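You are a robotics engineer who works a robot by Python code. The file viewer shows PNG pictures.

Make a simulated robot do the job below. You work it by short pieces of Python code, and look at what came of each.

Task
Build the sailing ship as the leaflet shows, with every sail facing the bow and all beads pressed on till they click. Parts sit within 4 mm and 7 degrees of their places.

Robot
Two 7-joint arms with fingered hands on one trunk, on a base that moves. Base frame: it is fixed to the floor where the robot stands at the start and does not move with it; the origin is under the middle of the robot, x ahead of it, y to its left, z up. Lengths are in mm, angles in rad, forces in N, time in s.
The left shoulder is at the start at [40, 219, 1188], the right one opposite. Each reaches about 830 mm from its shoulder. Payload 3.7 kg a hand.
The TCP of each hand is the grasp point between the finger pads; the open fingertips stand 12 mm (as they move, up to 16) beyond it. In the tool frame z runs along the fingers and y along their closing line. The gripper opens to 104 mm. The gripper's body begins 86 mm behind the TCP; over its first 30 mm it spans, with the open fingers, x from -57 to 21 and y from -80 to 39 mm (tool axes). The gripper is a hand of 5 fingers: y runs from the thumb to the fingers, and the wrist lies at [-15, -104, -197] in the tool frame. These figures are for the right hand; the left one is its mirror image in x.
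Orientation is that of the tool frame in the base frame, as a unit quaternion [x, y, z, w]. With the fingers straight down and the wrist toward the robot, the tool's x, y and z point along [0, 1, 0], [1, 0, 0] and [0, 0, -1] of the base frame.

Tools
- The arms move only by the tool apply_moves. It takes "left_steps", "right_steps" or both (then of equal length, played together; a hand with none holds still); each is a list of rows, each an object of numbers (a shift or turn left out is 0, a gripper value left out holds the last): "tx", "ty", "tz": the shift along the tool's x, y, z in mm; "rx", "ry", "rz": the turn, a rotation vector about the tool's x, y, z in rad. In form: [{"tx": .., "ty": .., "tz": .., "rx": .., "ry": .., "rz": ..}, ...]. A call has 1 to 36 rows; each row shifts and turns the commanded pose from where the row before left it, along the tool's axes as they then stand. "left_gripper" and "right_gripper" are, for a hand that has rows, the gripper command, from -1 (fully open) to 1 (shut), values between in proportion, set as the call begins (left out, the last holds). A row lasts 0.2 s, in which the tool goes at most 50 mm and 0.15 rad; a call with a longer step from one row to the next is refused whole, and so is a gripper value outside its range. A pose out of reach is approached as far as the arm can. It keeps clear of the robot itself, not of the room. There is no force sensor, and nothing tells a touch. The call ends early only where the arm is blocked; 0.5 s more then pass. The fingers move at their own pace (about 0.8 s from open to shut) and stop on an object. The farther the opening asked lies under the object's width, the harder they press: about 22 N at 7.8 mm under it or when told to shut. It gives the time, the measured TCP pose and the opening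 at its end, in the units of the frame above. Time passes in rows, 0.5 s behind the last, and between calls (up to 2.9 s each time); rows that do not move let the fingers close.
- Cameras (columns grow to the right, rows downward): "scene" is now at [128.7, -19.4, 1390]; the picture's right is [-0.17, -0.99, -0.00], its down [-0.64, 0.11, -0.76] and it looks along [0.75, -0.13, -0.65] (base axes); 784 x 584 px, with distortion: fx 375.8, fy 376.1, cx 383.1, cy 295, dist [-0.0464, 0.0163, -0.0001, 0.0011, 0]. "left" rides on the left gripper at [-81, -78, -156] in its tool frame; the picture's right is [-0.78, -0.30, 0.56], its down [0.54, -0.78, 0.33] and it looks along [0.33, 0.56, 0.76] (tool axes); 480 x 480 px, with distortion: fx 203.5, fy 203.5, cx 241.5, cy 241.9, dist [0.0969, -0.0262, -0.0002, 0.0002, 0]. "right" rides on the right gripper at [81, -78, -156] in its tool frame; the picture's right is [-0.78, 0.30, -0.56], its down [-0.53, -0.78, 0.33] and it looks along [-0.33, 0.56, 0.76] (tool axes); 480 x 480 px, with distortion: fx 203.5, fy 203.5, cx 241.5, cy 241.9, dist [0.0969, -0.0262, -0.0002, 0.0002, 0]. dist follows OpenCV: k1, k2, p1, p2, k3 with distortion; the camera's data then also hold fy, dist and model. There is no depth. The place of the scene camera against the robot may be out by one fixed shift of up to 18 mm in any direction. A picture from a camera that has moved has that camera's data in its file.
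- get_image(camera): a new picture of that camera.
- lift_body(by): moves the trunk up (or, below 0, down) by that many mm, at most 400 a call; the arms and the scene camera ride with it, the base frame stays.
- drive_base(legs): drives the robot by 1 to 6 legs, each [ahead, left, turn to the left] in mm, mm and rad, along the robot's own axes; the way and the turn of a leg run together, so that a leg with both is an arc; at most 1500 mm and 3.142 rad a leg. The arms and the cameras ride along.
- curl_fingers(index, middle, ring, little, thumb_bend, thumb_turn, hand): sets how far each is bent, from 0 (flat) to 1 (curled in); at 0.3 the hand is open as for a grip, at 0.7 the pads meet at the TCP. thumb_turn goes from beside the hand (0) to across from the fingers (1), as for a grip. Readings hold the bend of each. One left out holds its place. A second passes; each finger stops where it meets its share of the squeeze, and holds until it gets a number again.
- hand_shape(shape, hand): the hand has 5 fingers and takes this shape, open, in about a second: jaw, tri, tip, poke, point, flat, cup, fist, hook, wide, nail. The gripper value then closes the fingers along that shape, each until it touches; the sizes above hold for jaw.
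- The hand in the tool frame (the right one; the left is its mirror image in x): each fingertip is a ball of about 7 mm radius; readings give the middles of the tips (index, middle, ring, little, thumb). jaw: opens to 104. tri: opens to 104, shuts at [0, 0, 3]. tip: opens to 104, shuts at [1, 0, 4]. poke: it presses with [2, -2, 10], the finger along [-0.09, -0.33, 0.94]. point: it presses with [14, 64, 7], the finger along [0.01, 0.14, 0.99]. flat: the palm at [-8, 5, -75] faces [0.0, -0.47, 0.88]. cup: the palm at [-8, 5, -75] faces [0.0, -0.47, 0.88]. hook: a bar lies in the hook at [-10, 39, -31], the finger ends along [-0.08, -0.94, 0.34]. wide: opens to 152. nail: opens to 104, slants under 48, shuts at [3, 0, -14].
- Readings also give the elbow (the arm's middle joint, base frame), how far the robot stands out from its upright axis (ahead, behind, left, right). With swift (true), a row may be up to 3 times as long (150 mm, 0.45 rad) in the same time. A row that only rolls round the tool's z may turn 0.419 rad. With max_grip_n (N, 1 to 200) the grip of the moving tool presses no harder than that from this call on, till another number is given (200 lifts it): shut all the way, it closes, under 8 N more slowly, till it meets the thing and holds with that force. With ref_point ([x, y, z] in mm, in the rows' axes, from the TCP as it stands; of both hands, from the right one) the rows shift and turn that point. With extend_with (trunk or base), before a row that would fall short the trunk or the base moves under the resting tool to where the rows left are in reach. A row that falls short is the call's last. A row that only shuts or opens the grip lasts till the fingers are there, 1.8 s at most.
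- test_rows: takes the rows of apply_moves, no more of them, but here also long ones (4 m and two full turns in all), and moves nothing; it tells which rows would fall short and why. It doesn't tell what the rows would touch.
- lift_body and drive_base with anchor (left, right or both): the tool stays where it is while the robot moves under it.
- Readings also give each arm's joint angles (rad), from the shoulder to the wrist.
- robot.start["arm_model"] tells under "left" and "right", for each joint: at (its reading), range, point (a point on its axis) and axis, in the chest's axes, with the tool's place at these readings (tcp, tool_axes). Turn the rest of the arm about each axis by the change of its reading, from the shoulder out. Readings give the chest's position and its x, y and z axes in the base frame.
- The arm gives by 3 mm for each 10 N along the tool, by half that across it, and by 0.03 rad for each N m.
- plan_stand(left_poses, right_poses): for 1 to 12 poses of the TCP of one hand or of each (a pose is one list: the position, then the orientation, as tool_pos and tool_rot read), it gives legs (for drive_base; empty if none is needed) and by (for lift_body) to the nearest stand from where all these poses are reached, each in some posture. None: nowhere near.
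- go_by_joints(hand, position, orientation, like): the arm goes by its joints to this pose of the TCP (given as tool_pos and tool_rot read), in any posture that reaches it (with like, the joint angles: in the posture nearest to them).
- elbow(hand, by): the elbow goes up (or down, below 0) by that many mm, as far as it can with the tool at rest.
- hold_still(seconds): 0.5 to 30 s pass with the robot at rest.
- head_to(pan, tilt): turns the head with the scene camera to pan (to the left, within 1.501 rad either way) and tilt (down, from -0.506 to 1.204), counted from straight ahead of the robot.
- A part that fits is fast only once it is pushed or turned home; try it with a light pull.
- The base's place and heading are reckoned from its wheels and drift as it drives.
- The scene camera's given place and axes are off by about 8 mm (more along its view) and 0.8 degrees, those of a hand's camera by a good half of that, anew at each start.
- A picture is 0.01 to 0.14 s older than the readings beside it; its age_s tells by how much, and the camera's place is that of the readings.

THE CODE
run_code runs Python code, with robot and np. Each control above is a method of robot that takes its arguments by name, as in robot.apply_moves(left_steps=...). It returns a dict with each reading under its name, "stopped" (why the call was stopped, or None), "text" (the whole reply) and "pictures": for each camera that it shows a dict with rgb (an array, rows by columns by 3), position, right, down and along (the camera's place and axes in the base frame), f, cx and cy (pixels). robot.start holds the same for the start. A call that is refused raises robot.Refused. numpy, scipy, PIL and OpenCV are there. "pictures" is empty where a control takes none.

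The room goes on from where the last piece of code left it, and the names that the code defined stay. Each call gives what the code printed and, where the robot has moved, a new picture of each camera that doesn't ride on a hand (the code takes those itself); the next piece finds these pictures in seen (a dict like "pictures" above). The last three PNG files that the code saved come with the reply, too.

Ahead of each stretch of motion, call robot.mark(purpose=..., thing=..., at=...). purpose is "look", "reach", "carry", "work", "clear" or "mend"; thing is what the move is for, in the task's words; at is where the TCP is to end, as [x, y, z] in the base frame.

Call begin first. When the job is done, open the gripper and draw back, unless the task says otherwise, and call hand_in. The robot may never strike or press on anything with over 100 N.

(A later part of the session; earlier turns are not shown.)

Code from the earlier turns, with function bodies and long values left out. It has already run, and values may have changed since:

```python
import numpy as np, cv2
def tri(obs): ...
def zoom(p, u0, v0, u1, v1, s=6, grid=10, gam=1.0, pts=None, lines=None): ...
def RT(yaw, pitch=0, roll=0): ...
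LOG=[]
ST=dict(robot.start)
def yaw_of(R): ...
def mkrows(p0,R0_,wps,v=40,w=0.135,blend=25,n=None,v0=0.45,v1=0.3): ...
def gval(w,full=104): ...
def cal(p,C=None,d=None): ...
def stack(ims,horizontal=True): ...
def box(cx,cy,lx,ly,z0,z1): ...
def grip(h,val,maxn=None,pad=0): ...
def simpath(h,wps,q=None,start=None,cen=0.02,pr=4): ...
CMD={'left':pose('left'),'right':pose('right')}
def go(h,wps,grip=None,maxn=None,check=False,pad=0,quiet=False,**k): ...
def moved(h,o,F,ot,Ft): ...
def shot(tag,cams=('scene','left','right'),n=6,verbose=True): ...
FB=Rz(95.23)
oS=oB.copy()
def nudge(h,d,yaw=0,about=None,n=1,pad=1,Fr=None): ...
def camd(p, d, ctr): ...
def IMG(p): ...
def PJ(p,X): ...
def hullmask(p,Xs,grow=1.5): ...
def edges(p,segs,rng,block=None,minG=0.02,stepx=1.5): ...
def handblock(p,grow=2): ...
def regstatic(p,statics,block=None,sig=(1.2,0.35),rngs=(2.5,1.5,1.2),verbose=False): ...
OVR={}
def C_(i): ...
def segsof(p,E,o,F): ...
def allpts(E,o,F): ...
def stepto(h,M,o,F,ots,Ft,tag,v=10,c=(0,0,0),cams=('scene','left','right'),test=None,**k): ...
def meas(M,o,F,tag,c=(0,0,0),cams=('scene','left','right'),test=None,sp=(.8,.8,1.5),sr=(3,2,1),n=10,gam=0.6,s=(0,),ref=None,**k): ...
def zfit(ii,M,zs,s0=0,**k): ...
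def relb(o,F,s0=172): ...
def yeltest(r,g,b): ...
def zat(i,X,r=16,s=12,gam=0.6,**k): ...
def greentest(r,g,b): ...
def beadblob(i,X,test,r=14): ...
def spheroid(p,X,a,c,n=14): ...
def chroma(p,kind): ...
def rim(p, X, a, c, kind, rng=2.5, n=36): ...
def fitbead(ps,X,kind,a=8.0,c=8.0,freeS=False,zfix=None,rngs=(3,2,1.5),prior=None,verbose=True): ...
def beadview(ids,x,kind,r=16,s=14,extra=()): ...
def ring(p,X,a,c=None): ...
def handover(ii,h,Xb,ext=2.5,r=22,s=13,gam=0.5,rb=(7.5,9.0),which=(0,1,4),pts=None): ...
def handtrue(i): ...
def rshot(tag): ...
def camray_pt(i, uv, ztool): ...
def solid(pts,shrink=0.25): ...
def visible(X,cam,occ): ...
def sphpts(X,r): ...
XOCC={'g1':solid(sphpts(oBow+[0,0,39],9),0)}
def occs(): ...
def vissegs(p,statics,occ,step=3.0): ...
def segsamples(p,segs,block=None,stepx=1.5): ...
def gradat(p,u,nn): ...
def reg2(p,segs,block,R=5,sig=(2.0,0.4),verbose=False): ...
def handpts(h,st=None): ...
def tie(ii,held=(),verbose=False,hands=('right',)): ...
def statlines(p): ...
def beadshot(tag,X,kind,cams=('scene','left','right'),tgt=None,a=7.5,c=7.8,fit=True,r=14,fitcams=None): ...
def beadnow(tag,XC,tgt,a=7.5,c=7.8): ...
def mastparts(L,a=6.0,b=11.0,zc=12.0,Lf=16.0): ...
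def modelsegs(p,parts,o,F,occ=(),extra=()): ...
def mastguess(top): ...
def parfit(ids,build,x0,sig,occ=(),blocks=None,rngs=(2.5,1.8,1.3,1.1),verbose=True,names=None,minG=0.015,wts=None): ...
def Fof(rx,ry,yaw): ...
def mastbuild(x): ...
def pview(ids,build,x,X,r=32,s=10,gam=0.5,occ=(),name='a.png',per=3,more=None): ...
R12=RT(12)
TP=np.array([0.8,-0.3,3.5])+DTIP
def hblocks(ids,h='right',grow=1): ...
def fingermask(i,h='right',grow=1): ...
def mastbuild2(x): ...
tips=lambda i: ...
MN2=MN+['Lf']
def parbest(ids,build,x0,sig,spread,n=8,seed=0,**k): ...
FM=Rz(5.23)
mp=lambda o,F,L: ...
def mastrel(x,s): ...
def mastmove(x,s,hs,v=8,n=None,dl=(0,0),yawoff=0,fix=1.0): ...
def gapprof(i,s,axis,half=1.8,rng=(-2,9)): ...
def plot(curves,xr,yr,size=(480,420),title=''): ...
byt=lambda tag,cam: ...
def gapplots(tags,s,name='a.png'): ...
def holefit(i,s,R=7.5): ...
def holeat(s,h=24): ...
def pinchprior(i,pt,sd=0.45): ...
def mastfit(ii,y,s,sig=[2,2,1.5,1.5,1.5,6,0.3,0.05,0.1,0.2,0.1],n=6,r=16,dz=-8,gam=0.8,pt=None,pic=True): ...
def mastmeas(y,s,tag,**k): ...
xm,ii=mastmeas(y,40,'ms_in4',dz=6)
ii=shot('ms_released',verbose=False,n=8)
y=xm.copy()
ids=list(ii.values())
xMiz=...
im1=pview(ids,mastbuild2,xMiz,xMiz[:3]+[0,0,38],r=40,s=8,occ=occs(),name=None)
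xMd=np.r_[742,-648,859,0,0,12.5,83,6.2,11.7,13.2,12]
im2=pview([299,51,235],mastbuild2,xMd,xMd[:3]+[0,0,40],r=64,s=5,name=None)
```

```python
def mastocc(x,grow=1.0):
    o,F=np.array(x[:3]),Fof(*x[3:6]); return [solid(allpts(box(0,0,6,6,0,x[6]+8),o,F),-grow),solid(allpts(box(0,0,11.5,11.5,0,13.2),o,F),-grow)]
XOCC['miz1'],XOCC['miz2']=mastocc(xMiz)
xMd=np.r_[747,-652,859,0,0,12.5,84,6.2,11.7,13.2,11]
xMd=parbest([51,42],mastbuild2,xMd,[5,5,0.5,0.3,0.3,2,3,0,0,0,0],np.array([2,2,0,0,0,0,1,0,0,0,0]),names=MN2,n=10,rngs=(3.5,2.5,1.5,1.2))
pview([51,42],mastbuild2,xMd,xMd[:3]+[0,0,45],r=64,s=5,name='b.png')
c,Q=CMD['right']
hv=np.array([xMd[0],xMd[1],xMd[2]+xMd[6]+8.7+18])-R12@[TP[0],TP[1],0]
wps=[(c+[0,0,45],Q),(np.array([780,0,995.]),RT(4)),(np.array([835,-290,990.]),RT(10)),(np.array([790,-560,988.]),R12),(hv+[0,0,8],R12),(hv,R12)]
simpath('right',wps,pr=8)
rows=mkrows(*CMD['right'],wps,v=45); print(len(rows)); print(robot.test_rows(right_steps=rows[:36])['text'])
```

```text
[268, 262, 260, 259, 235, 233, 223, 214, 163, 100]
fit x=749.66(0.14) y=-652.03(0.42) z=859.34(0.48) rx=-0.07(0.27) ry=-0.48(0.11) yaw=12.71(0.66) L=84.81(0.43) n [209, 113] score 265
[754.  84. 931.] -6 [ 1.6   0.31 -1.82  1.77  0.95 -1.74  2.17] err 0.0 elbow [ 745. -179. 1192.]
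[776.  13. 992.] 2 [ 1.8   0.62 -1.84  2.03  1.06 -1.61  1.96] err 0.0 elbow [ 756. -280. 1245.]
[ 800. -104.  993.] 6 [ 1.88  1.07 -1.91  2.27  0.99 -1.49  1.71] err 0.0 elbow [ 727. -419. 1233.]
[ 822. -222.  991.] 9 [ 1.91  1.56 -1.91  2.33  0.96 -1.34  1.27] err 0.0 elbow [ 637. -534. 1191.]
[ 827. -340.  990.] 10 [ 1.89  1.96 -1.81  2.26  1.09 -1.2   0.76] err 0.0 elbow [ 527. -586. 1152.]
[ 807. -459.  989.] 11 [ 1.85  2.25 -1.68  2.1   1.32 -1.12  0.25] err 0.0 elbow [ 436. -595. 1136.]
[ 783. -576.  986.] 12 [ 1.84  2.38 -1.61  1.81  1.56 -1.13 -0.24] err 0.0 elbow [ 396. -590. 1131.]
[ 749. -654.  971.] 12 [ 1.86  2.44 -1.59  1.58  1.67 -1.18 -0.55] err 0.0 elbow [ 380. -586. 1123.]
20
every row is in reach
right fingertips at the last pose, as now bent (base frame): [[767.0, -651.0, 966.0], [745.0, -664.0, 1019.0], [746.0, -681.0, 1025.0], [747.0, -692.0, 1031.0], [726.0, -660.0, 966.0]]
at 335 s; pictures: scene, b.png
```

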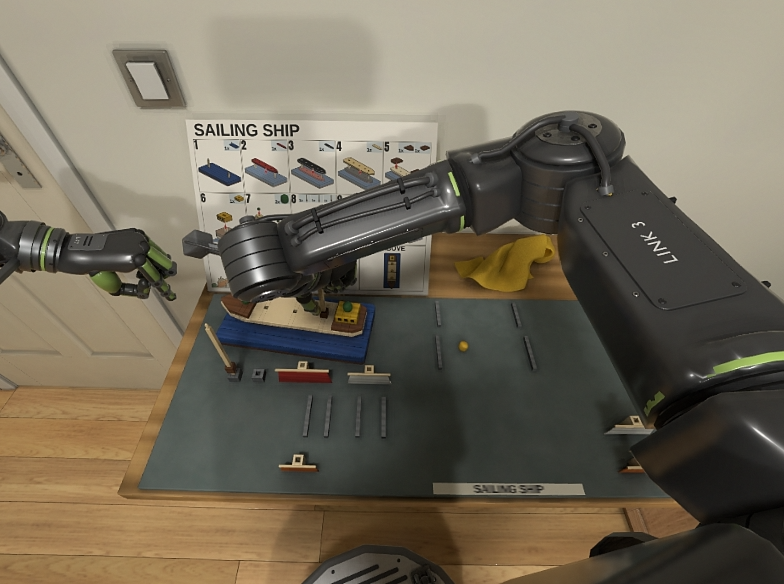

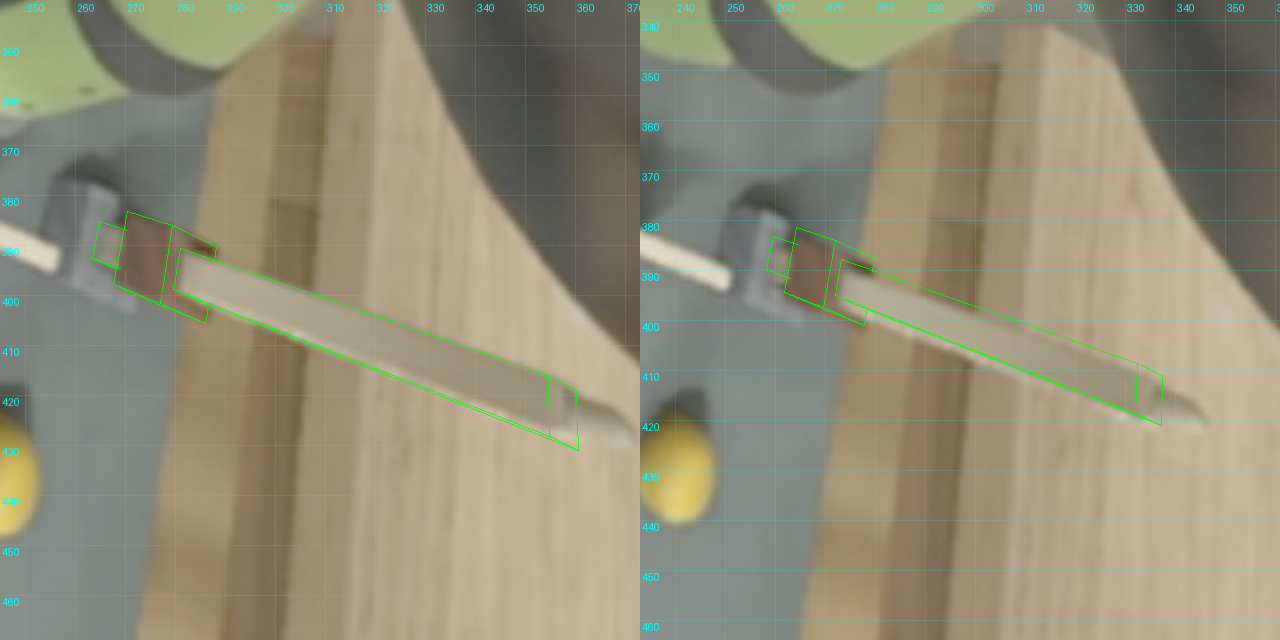

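```python
def full(i,s=2,pts=None):
    p=C_(i); H,W=p['rgb'].shape[:2]; return zoom(p,0,0,W,H,s=s,grid=100,gam=0.8,pts=pts)
sc=[i for i in range(16) if LOG[i]['cam']=='scene']; print(sc,[LOG[i]['tag'] for i in sc])
stack([full(51),full(11)]).save('a.png'); full(sc[0]).save('b.png'); stack([full(9),full(6)]).save('c.png')
```

```text
[0, 3, 4, 7, 10, 12, 14] ['start', 'headdown', 'predrive', 'stand', 'turn90', 'prered', 'gripred']
at 335 s; pictures: a.png, b.png, c.png
```

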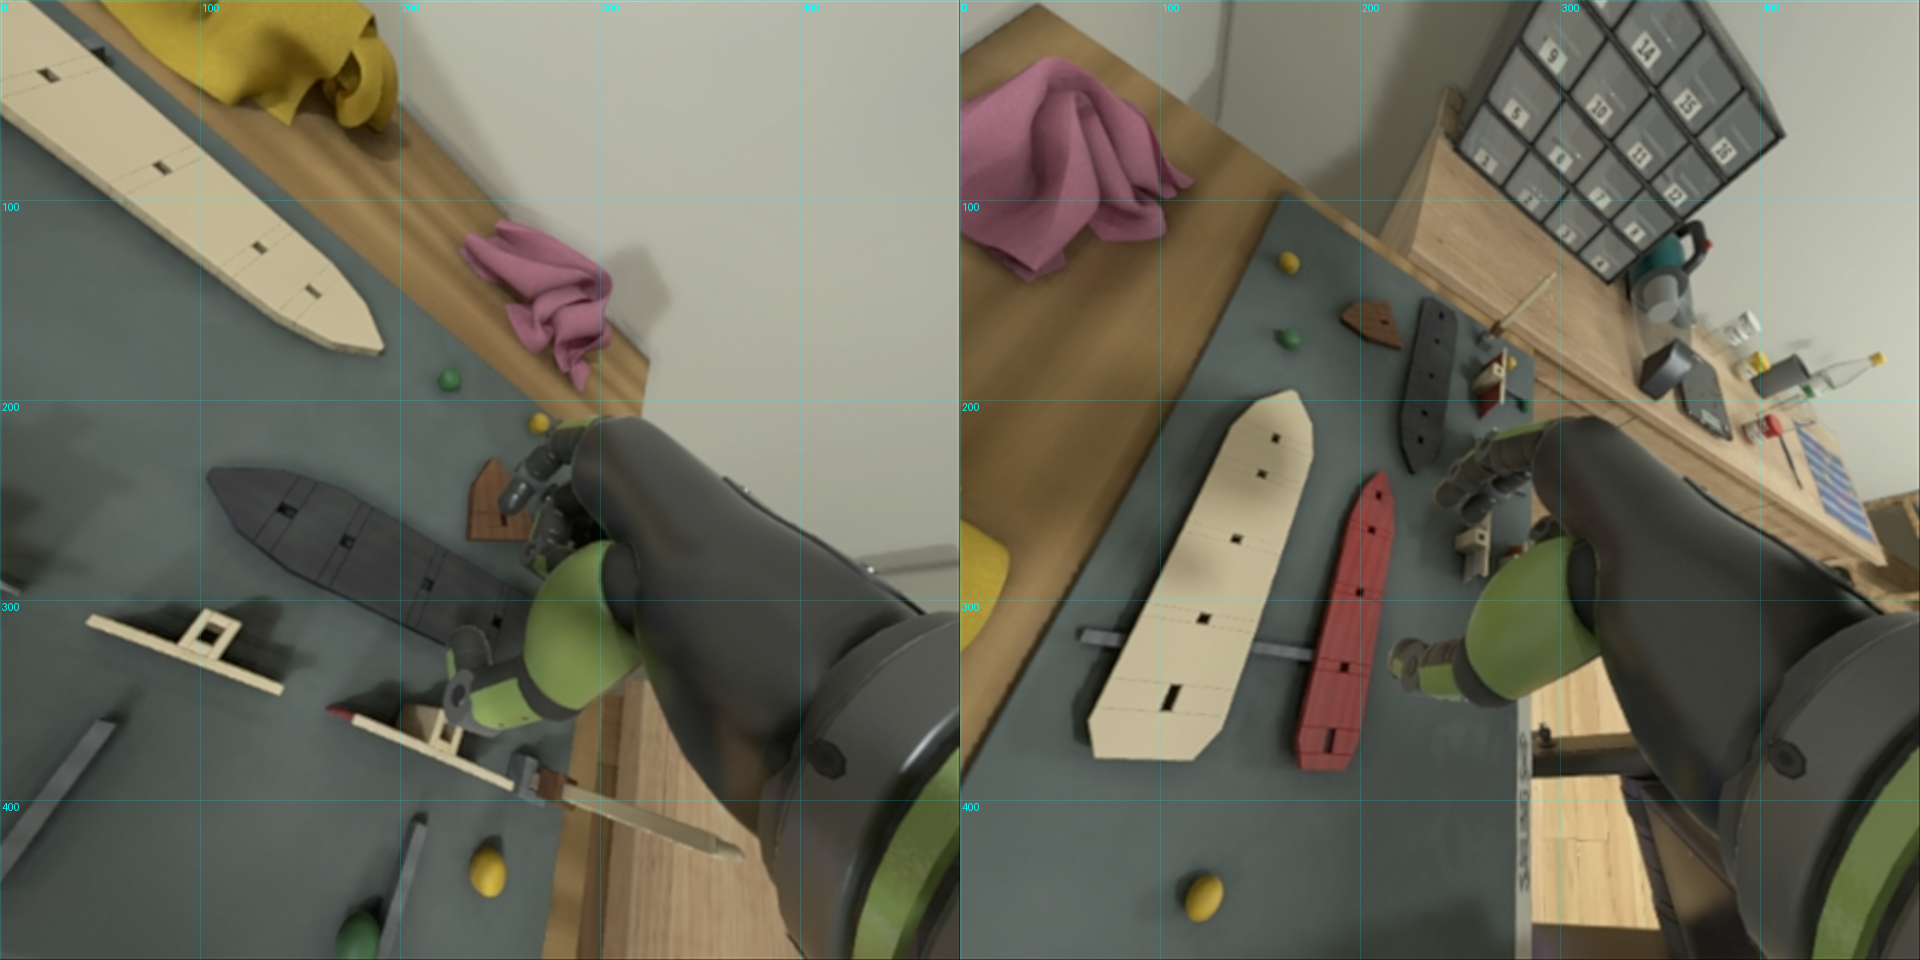

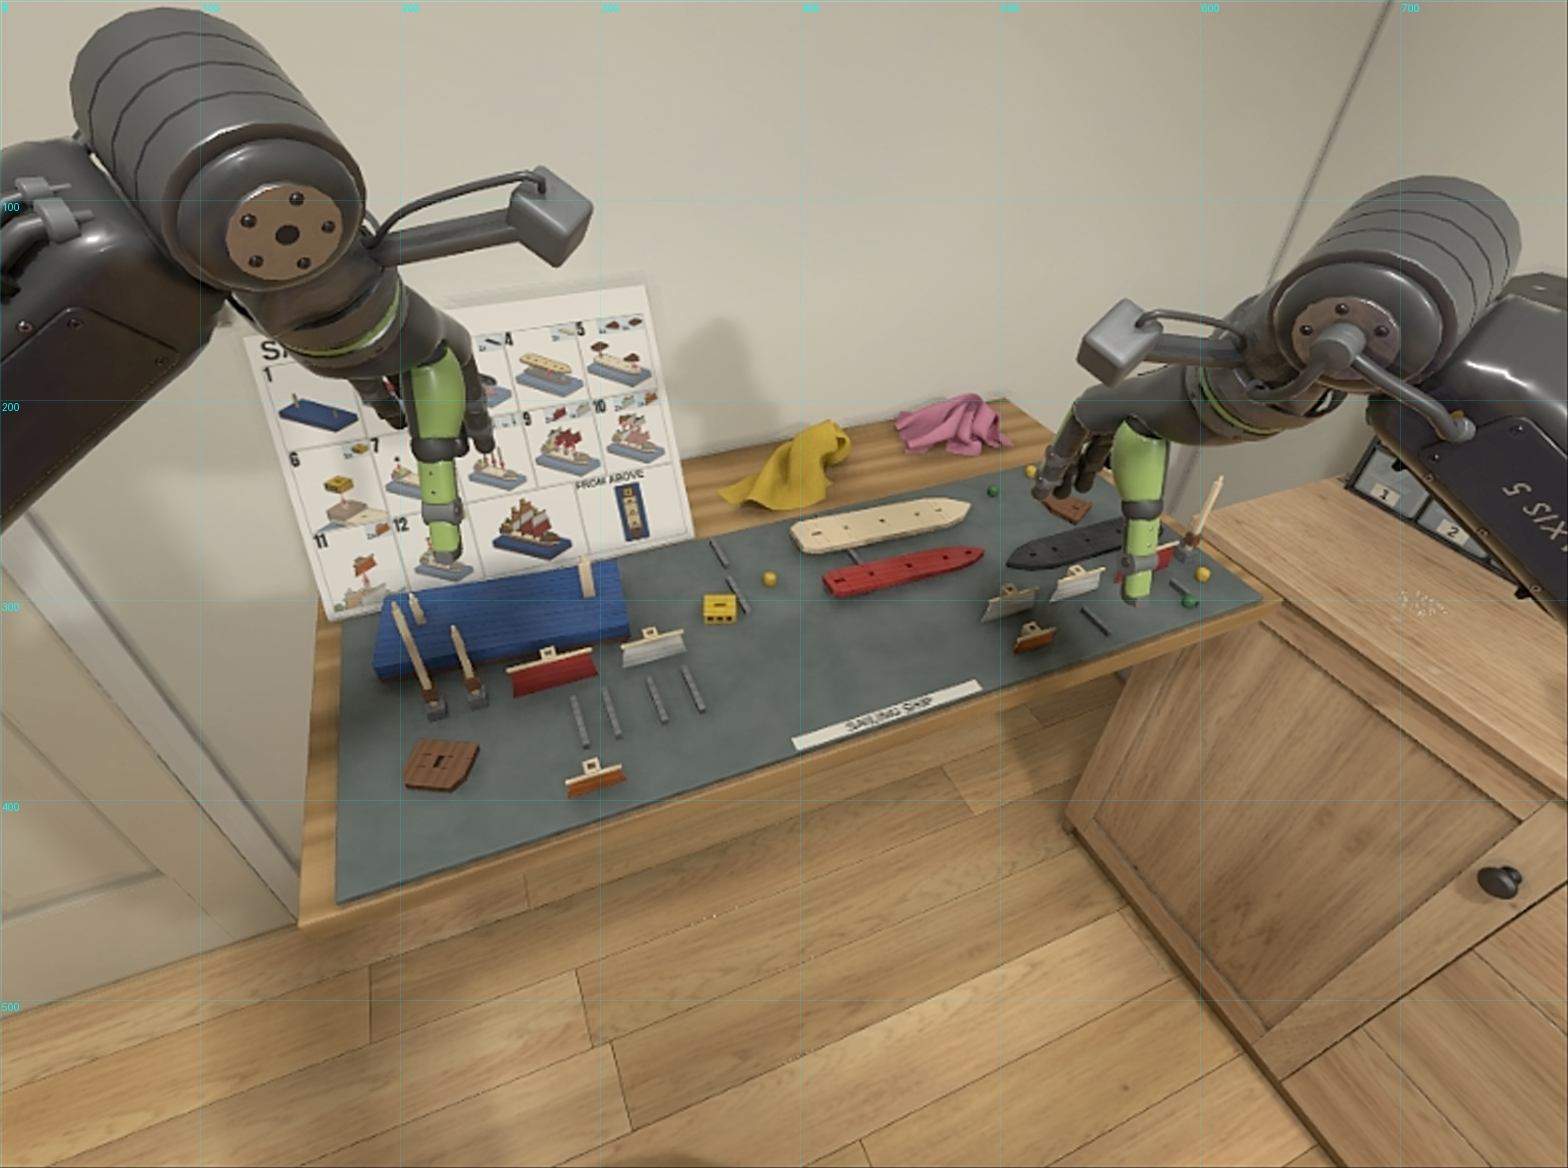

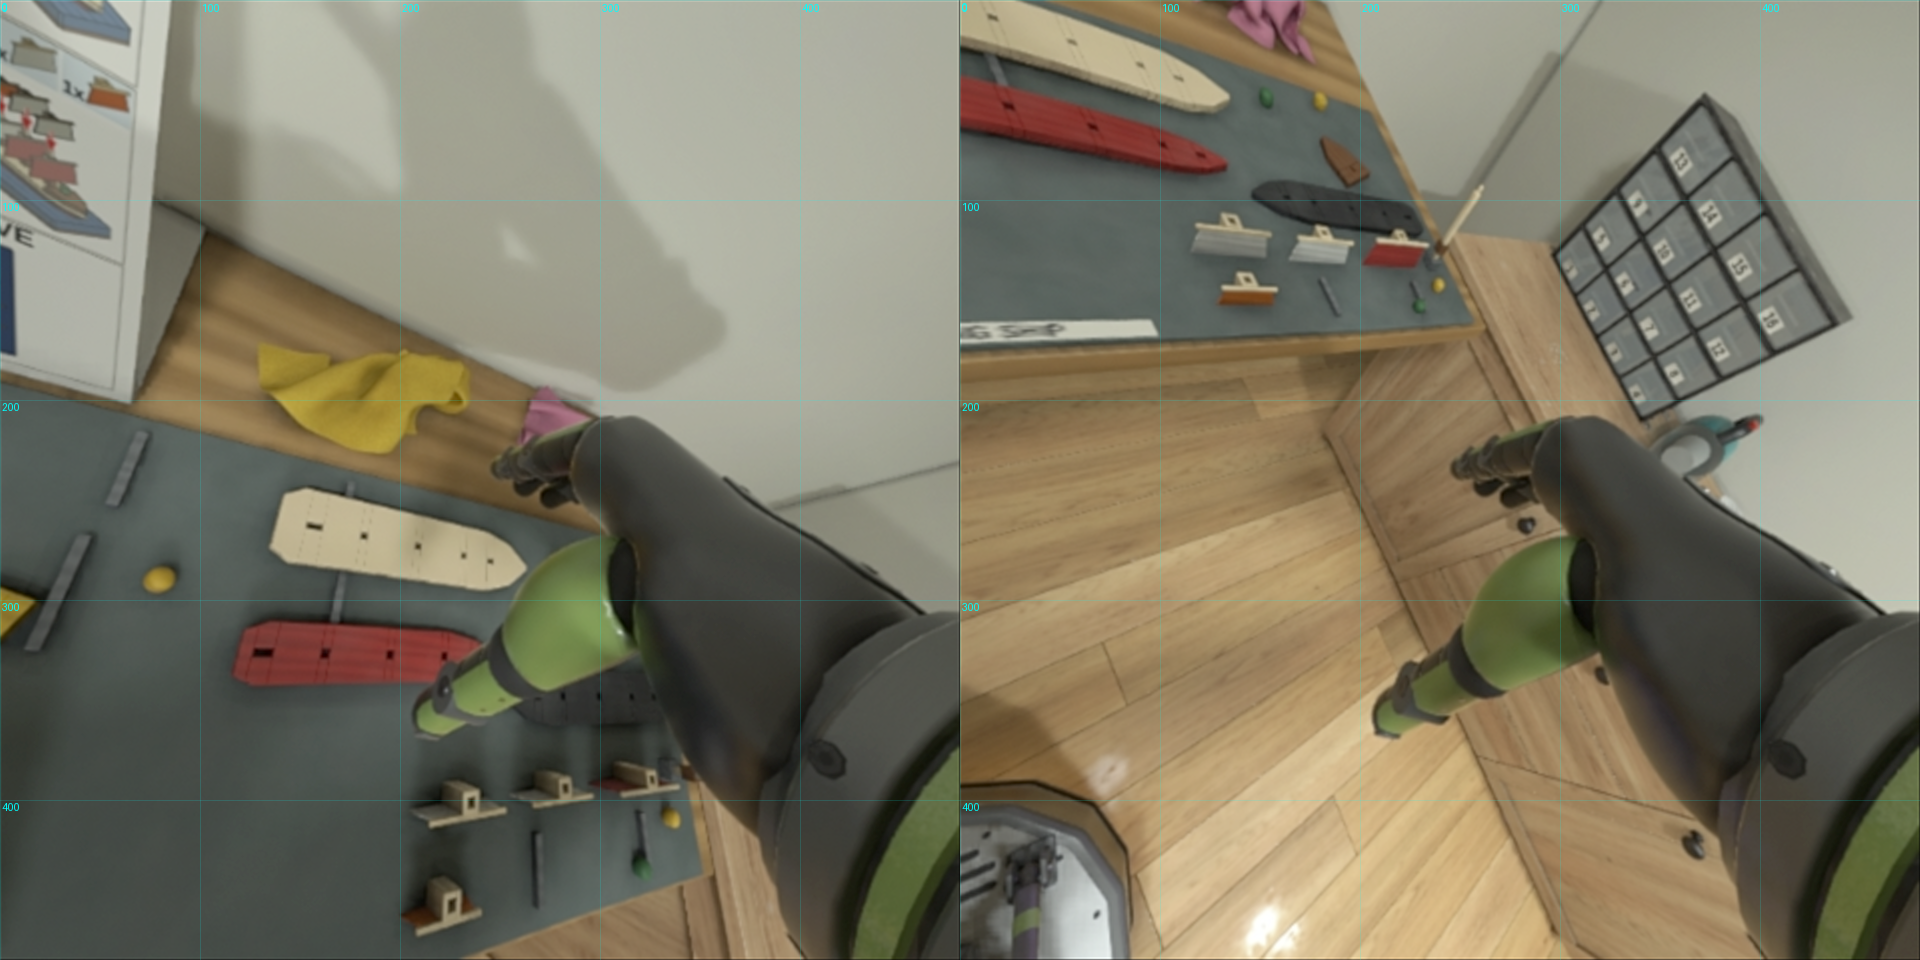

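```python
for a,b in (((296.5,127.5),(247,75)),((340.5,208.5),(324,141)),((438,163),(411.5,67))):
    X,r=tri([(C_(6),a),(C_(11),b)]); print(np.round(X),np.round(r,1))
```

```text
[  908. -1049.   801.] [[-0.  0.]
 [ 0. -0.]]
[  531. -1126.   807.] [[ 0. -0.]
 [-0.  0.]]
[  526. -1136.  1095.] [[ 0.9 -0.5]
 [-0.8  0.8]]
at 335 s; pictures: none, as the robot has not moved
```

```python
robot.mark(purpose='reach',thing='medium mast',at=(hv-[0,0,40]).tolist())
go('right',wps,grip=gval(24),v=45,pad=1)
i=rshot('mm_hover')
xMd2=parbest([i],mastbuild2,xMd,[5,5,0.5,0.5,0.5,3,1.0,0,0,0,0],np.array([2,2,0,0,0,0,0,0,0,0,0]),names=MN2,n=10,rngs=(3.5,2.5,1.5,1.2),blocks=hblocks([i]))
xMd3=parbest([i,51,42],mastbuild2,xMd2,[5,5,2,1,1,3,2.0,0,0,0,0],np.array([1,1,1,0,0,0,0,0,0,0,0]),names=MN2,n=5,blocks=hblocks([i])+[None,None])
im=pview([i],mastbuild2,xMd2,xMd[:3]+[0,0,45],r=50,s=8,name=None)
stack([im,zat(i,xMd[:3]+[0,0,45],r=50,s=8)]).save('a.png')
```

```text
right t 340.8 at [ 747.5 -655.8  967.8] yaw 12.3 meas-cmd [-1.6 -1.5 -3.1] deg [0.07 0.09 0.34] w 22.7 q [ 1.85  2.45 -1.59  1.59  1.68 -1.17 -0.55]
[68, 68, 68, 68, 68, 68, 67, 67, 50, 47]
fit x=749.38(0.26) y=-651.79(0.20) z=859.25(0.49) rx=-0.08(0.25) ry=-0.20(0.31) yaw=8.99(1.72) L=84.81(0.81) n [81] score 68
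[335, 335, 331, 328, 323]
fit x=749.62(0.09) y=-651.85(0.19) z=859.50(0.26) rx=-0.31(0.21) ry=-0.59(0.11) yaw=12.41(0.65) L=86.88(0.36) n [82, 215, 114] score 336
at 341 s; pictures: scene, a.png
```

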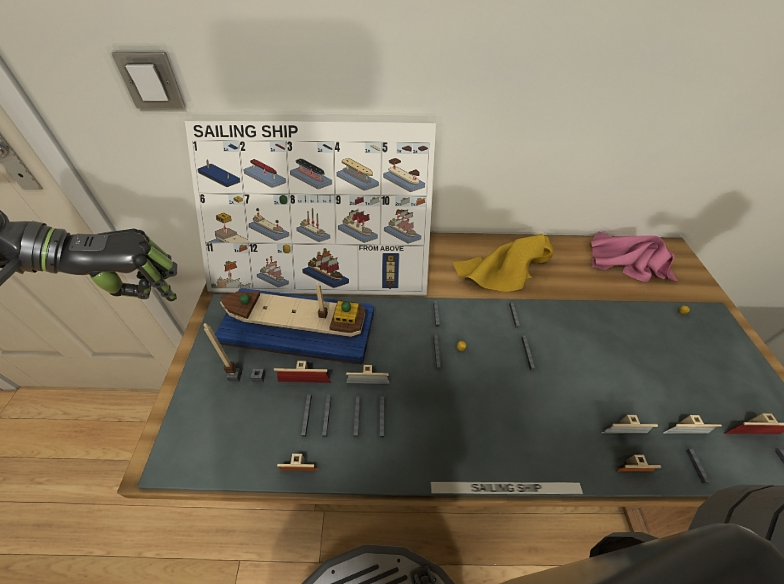

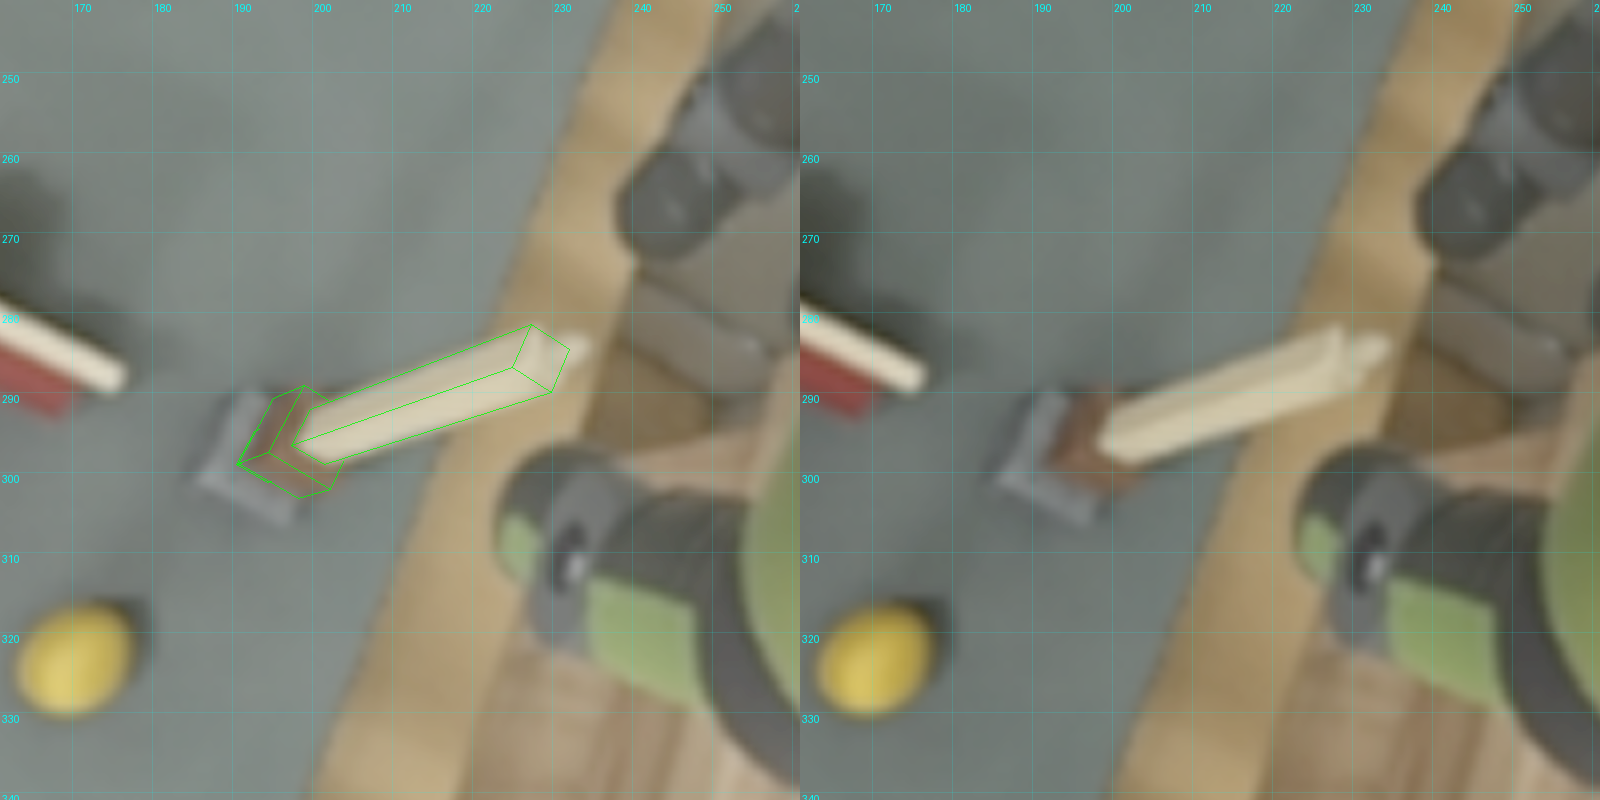

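```python
xMd=xMd3.copy(); xMd[6]=86
TP=np.array([2.0,0.7,3.5])
ph_,Rh=handtrue(i); o,F=mastbuild2(xMd)[2:]; G=o+F@[0,0,70]; G[:2]=(G[:2]+(xMd2[:3]+Fof(*xMd2[3:6])@[0,0,70])[:2])/2; d=G-Rh@TP-ph_; print(d,yaw_of(Rh))
c,Q=CMD['right']
go('right',[(c+d*[1,1,0.25],Q),(c+d,Q)],maxn=8,v=12,blend=1,pad=1)
j=rshot('mm_down')
x_=parbest([j],mastbuild2,xMd,[3,3,0.7,0.3,0.3,3,0.3,0,0,0,0],np.array([1,1,0,0,0,0,0,0,0,0,0]),names=MN2,n=6,blocks=hblocks([j]))
ph_,Rh=handtrue(j); o,F=mastbuild2(x_)[2:]; print('mast in hand',np.round(Rh.T@(o+F@[0,0,70]-ph_),2),'want',TP,ST['right_fingertips'])
pview([j],mastbuild2,x_,x_[:3]+[0,0,50],r=40,s=10,more=lambda p:[ring(p,t,7) for t in tips(j)]);
```

```text
[  0.88023828   0.91210778 -34.60568134] 12.387135706337427
right t 342.2 at [ 749.3 -655.   934.6] yaw 12.3 meas-cmd [-0.7 -1.6 -1.6] deg [0.07 0.09 0.34] w 22.7 q [ 1.9   2.46 -1.69  1.58  1.66 -1.11 -0.58]
[81, 80, 80, 80, 80, 80]
fit x=748.68(0.31) y=-653.10(0.22) z=859.04(0.65) rx=-0.37(0.18) ry=-0.66(0.22) yaw=13.07(1.65) L=85.83(0.29) n [107] score 80
mast in hand [ 2.41 -0.58  5.61] want [2.  0.7 3.5] [[0.2, 18.5, 4.5], [-8.1, -4.1, -47.7], [-25.3, -7.3, -55.9], [-36.2, -8.0, -62.4], [-0.1, -19.7, 3.0]]
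at 342 s; pictures: scene, a.png
```

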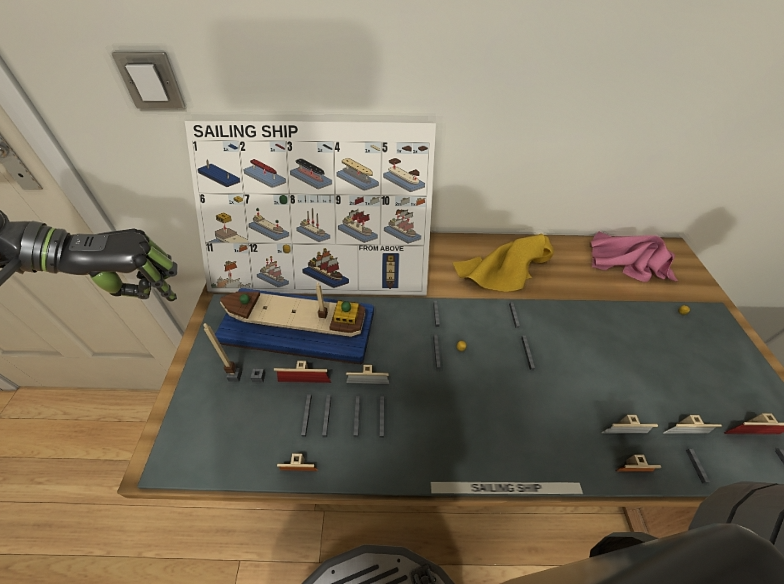

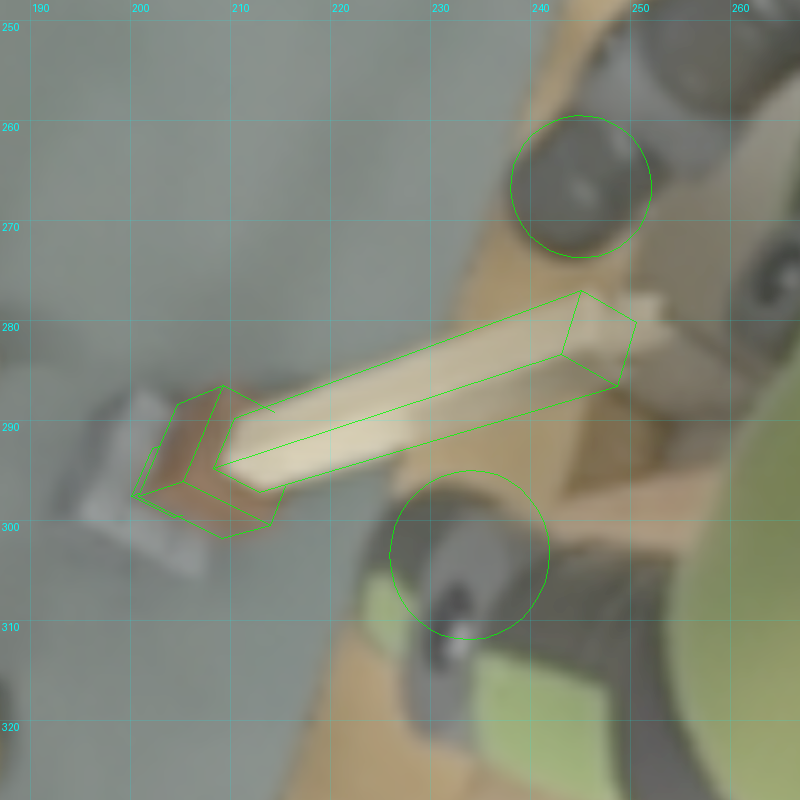

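```python
c,Q=CMD['right']
go('right',[(c+Q@np.array([0.2,-0.9,1.5]),Q)],n=1,grip=1,maxn=8,pad=4)
print(ST['right_fingertips'])
robot.mark(purpose='carry',thing='medium mast',at=(oS+FB@[140,0,90]).tolist())
c,Q=CMD['right']
go('right',[(c+[0,0,32],Q)],n=4,blend=1,pad=0)
print(ST['right_fingertips'])
k_=rshot('mm_up')
y=x_.copy(); y[2]+=32; y[10]=21.5
xm=parbest([k_],mastbuild2,y,[4,4,1,3,3,8,0.2,0,0,0,0],np.array([1.5,1.5,0,1,1,3,0,0,0,0,0]),names=MN2,n=10,blocks=hblocks([k_],grow=0),more=pinchprior(k_,(2.2,0.8)))
ph_,Rh=handtrue(k_); print('collar in hand',np.round(Rh.T@(xm[:3]-ph_),2),'axis',np.round(np.degrees(Rh.T@Fof(*xm[3:6])[:,2])[:2],2))
stack([pview([k_],mastbuild2,xm,xm[:3]+[0,0,40],r=40,s=10,name=None),zat(k_,xm[:3]+[0,0,40],r=40,s=10)]).save('a.png')
```

```text
right t 343.7 at [ 747.8 -653.9  934.3] yaw 12.3 meas-cmd [-1.3 -0.5 -0.4] deg [0.07 0.09 0.34] w 1.1 q [ 1.9   2.46 -1.69  1.58  1.66 -1.1  -0.59]
[[1.5, 5.7, 4.1], [-7.8, -4.9, -50.4], [-25.2, -6.9, -58.8], [-36.3, -7.7, -64.6], [-0.1, -10.0, 3.2]]
right t 344.9 at [ 747.2 -655.   965.3] yaw 12.3 meas-cmd [-1.9 -1.6 -1.4] deg [0.07 0.09 0.34] w 1.3 q [ 1.84  2.45 -1.6   1.6   1.69 -1.16 -0.56]
[[2.1, 5.8, 3.9], [-7.6, -2.7, -59.1], [-24.8, -4.6, -65.1], [-36.8, -5.8, -69.5], [0.1, -10.2, 1.2]]
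[50, 35, 35, 33, 33, 32, 30, 29, 27, 25]
fit x=745.69(0.28) y=-656.57(0.23) z=892.06(0.64) rx=-3.20(0.24) ry=1.08(0.23) yaw=13.58(2.11) L=85.90(0.20) n [60] score 50
collar in hand [-2.65 -2.24 73.69] axis [3.05 1.78]
at 345 s; pictures: scene, a.png
```

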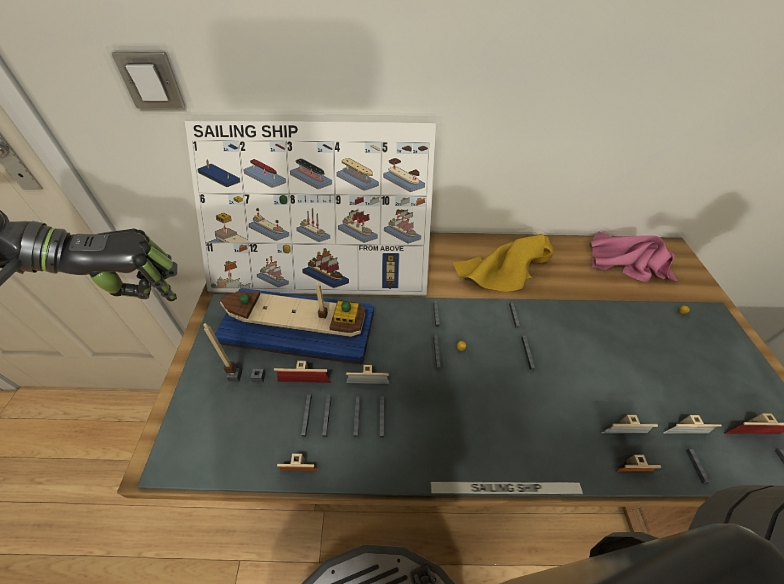

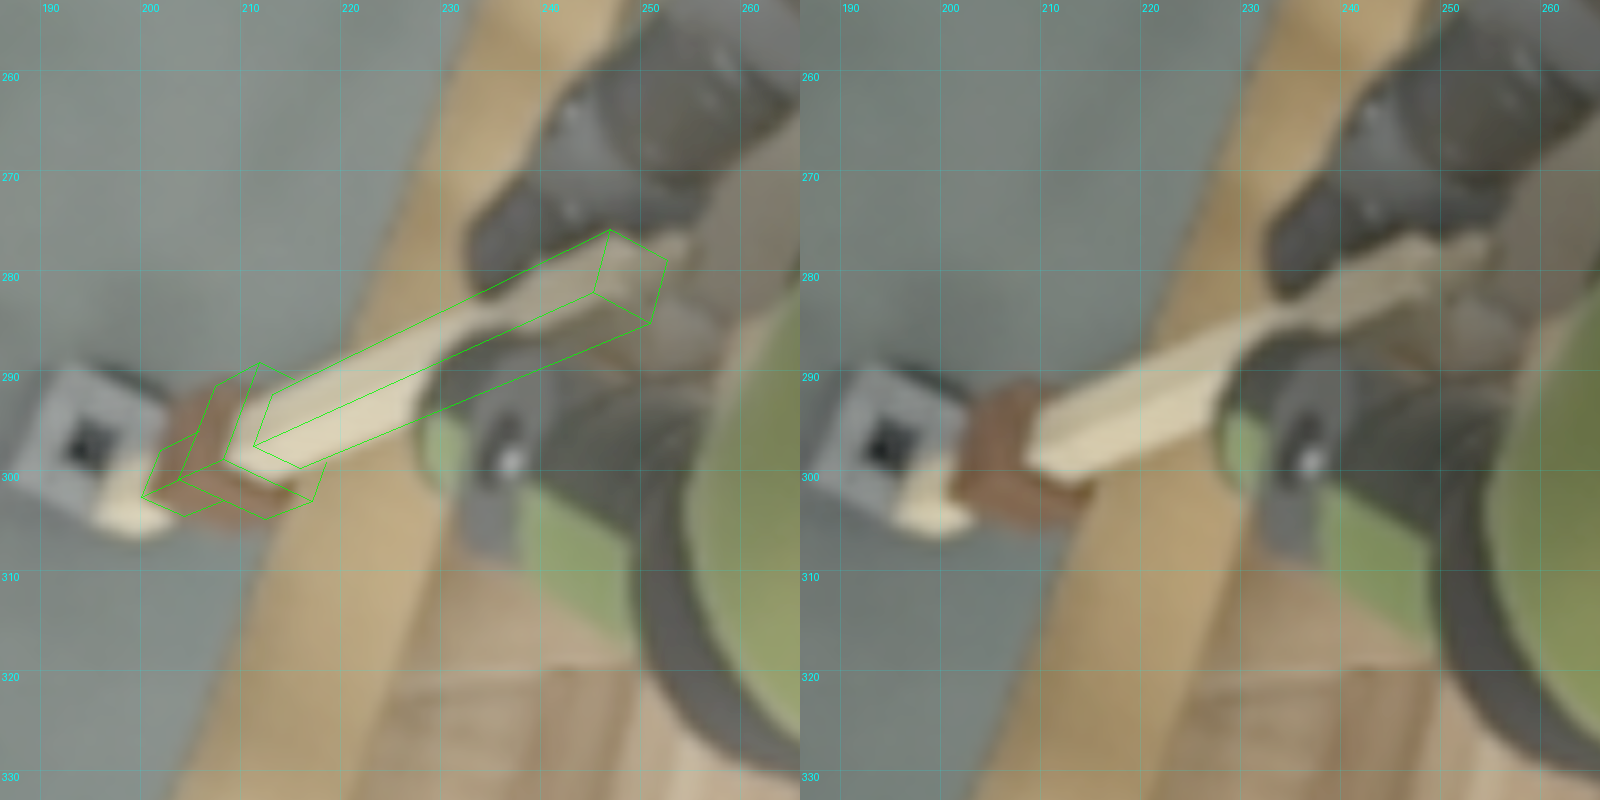

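```python
def fromhand(i,col,yawrel,dims,pt=(2.2,0.3)):
    ph_,Rh=handtrue(i); col=np.array(col,float); a=np.array([pt[0],pt[1],3.0])-col; a=Rh@(a/np.linalg.norm(a))
    return np.r_[ph_+Rh@col,np.degrees(-a[1]),np.degrees(a[0]),yaw_of(Rh)+yawrel,dims]
dims=[85.9,6.2,11.7,13.2,21.5]
best=[]
for cx_ in (-1,2):
    for cy_ in (-7.5,-5.5):
        best.append(parfit([k_],mastbuild2,fromhand(k_,[cx_,cy_,74.5],3,dims),[4,4,1,3,3,8,0.2,0,0,0,0],verbose=False,blocks=hblocks([k_],grow=0),more=pinchprior(k_,(2.2,0.0),0.8)))
print([round(b[1]) for b in best]); xm=max(best,key=lambda b:b[1])[0]; print(np.round(xm,2))
print('collar in hand',np.round(Rh.T@(xm[:3]-ph_),2),'axis',np.round(np.degrees(Rh.T@Fof(*xm[3:6])[:,2])[:2],2))
pview([k_],mastbuild2,xm,xm[:3]+[0,0,40],r=40,s=10)
F0=Fof(*xm[3:6]); foot0=xm[:3]+F0@[0,0,-21.5]; off=ph_-CMD['right'][0]; print(off)
```

```text
[65, 64, 68, 69]
[ 741.64 -653.94  891.46   -1.03    4.06   14.21   85.87    6.2    11.7
   13.2    21.5 ]
collar in hand [ 0.78 -5.64 74.3 ] axis [0.3  4.23]
[-1.79965685 -0.35043017 -0.99080245]
at 345 s; pictures: a.png
```

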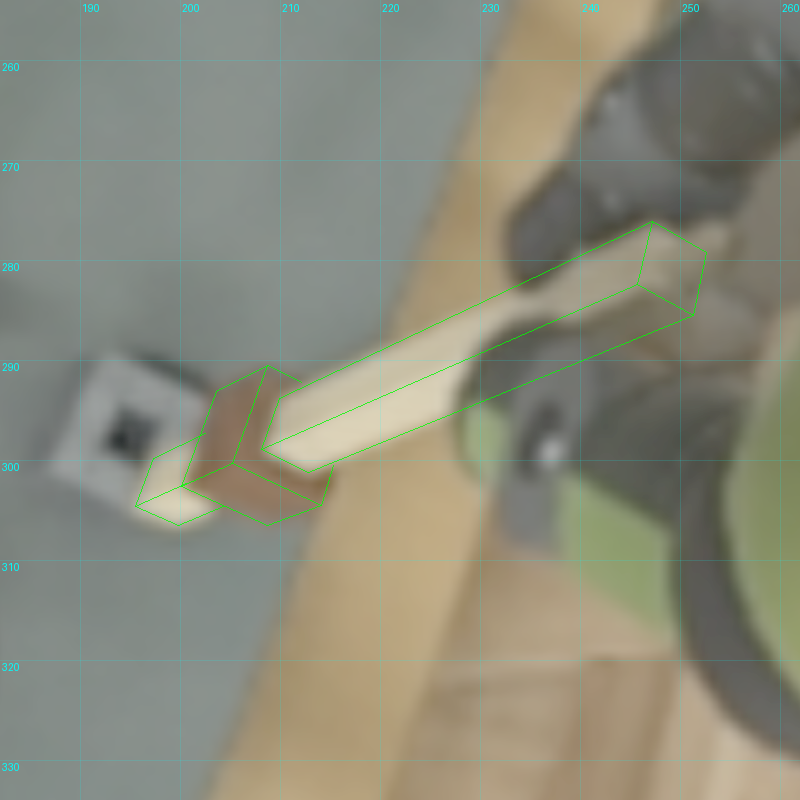

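```python
pT,RTt=moved('right',foot0,F0,holeat(140,24+11),FM); pT=pT+np.array([-1.8,-0.35,-1.0])-np.array([-1.9,-3.0,-1.6])
c,Q=CMD['right']
wps=[(c+[12,20,35],Q),(np.array([795,-520,1005.]),Q),(np.array([835,-290,1010.]),RTt),(np.array([806,-20,1010.]),RTt),(np.array([795,100,1008.]),RTt),(pT+[12,-6,10],RTt),(pT,RTt)]
print(np.round(pT,1)); go('right',wps,v=42,pad=1,check=True)
y=np.r_[holeat(140,24+11+21.5),0,0,5.2,dims]
ii=shot('mm_hover_deck',verbose=False,n=8); tie(ii,[mp(y[:3],FM,y[6])])
y2=fromhand(ii['right'],[0.78,-5.64,74.3],2,dims,pt=(2.0,-0.4)); mastrel(y2,140)
xm=mastfit(ii,y2,140,sig=[3,3,2,2,2,8,0.5,0.05,0.1,0.2,0.1],n=10,r=24,dz=0)
```

```text
[749.3 183.3 992.3]
right t 350.2 at [746.9 185.2 993.6] yaw 3.2 meas-cmd [-2.4  1.9  1.3] deg [-0.28 -0.2   0.13] w 0.3 q [ 1.64  0.09 -1.67  1.47  0.96 -1.72  1.87]
foot - hole [-1.2  -0.75 10.19] lean s 1.23 w -0.03 deg yaw 0.3
[159, 158, 157, 157, 154, 154, 151, 150, 150, 148]
fit x=747.15(0.12) y=183.37(0.13) z=919.13(0.22) rx=0.50(0.19) ry=0.80(0.20) yaw=7.39(1.61) L=85.08(0.39) a=6.14(0.04) b=11.41(0.09) zc=13.11(0.17) Lf=21.48(0.10) n [66, 90, 77] score 154
foot - hole [ 1.84  0.22 14.05] lean s -0.57 w -0.76 deg yaw 2.2
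hand [ -1.19  -0.92 106.2 ] collar in hand [ 3.1  -6.12 70.39] axis [-0.8   4.97] tips [[2.1, 5.8, 3.9], [1.6, -9.6, 2.8]]
at 350 s; pictures: scene, a.png
```

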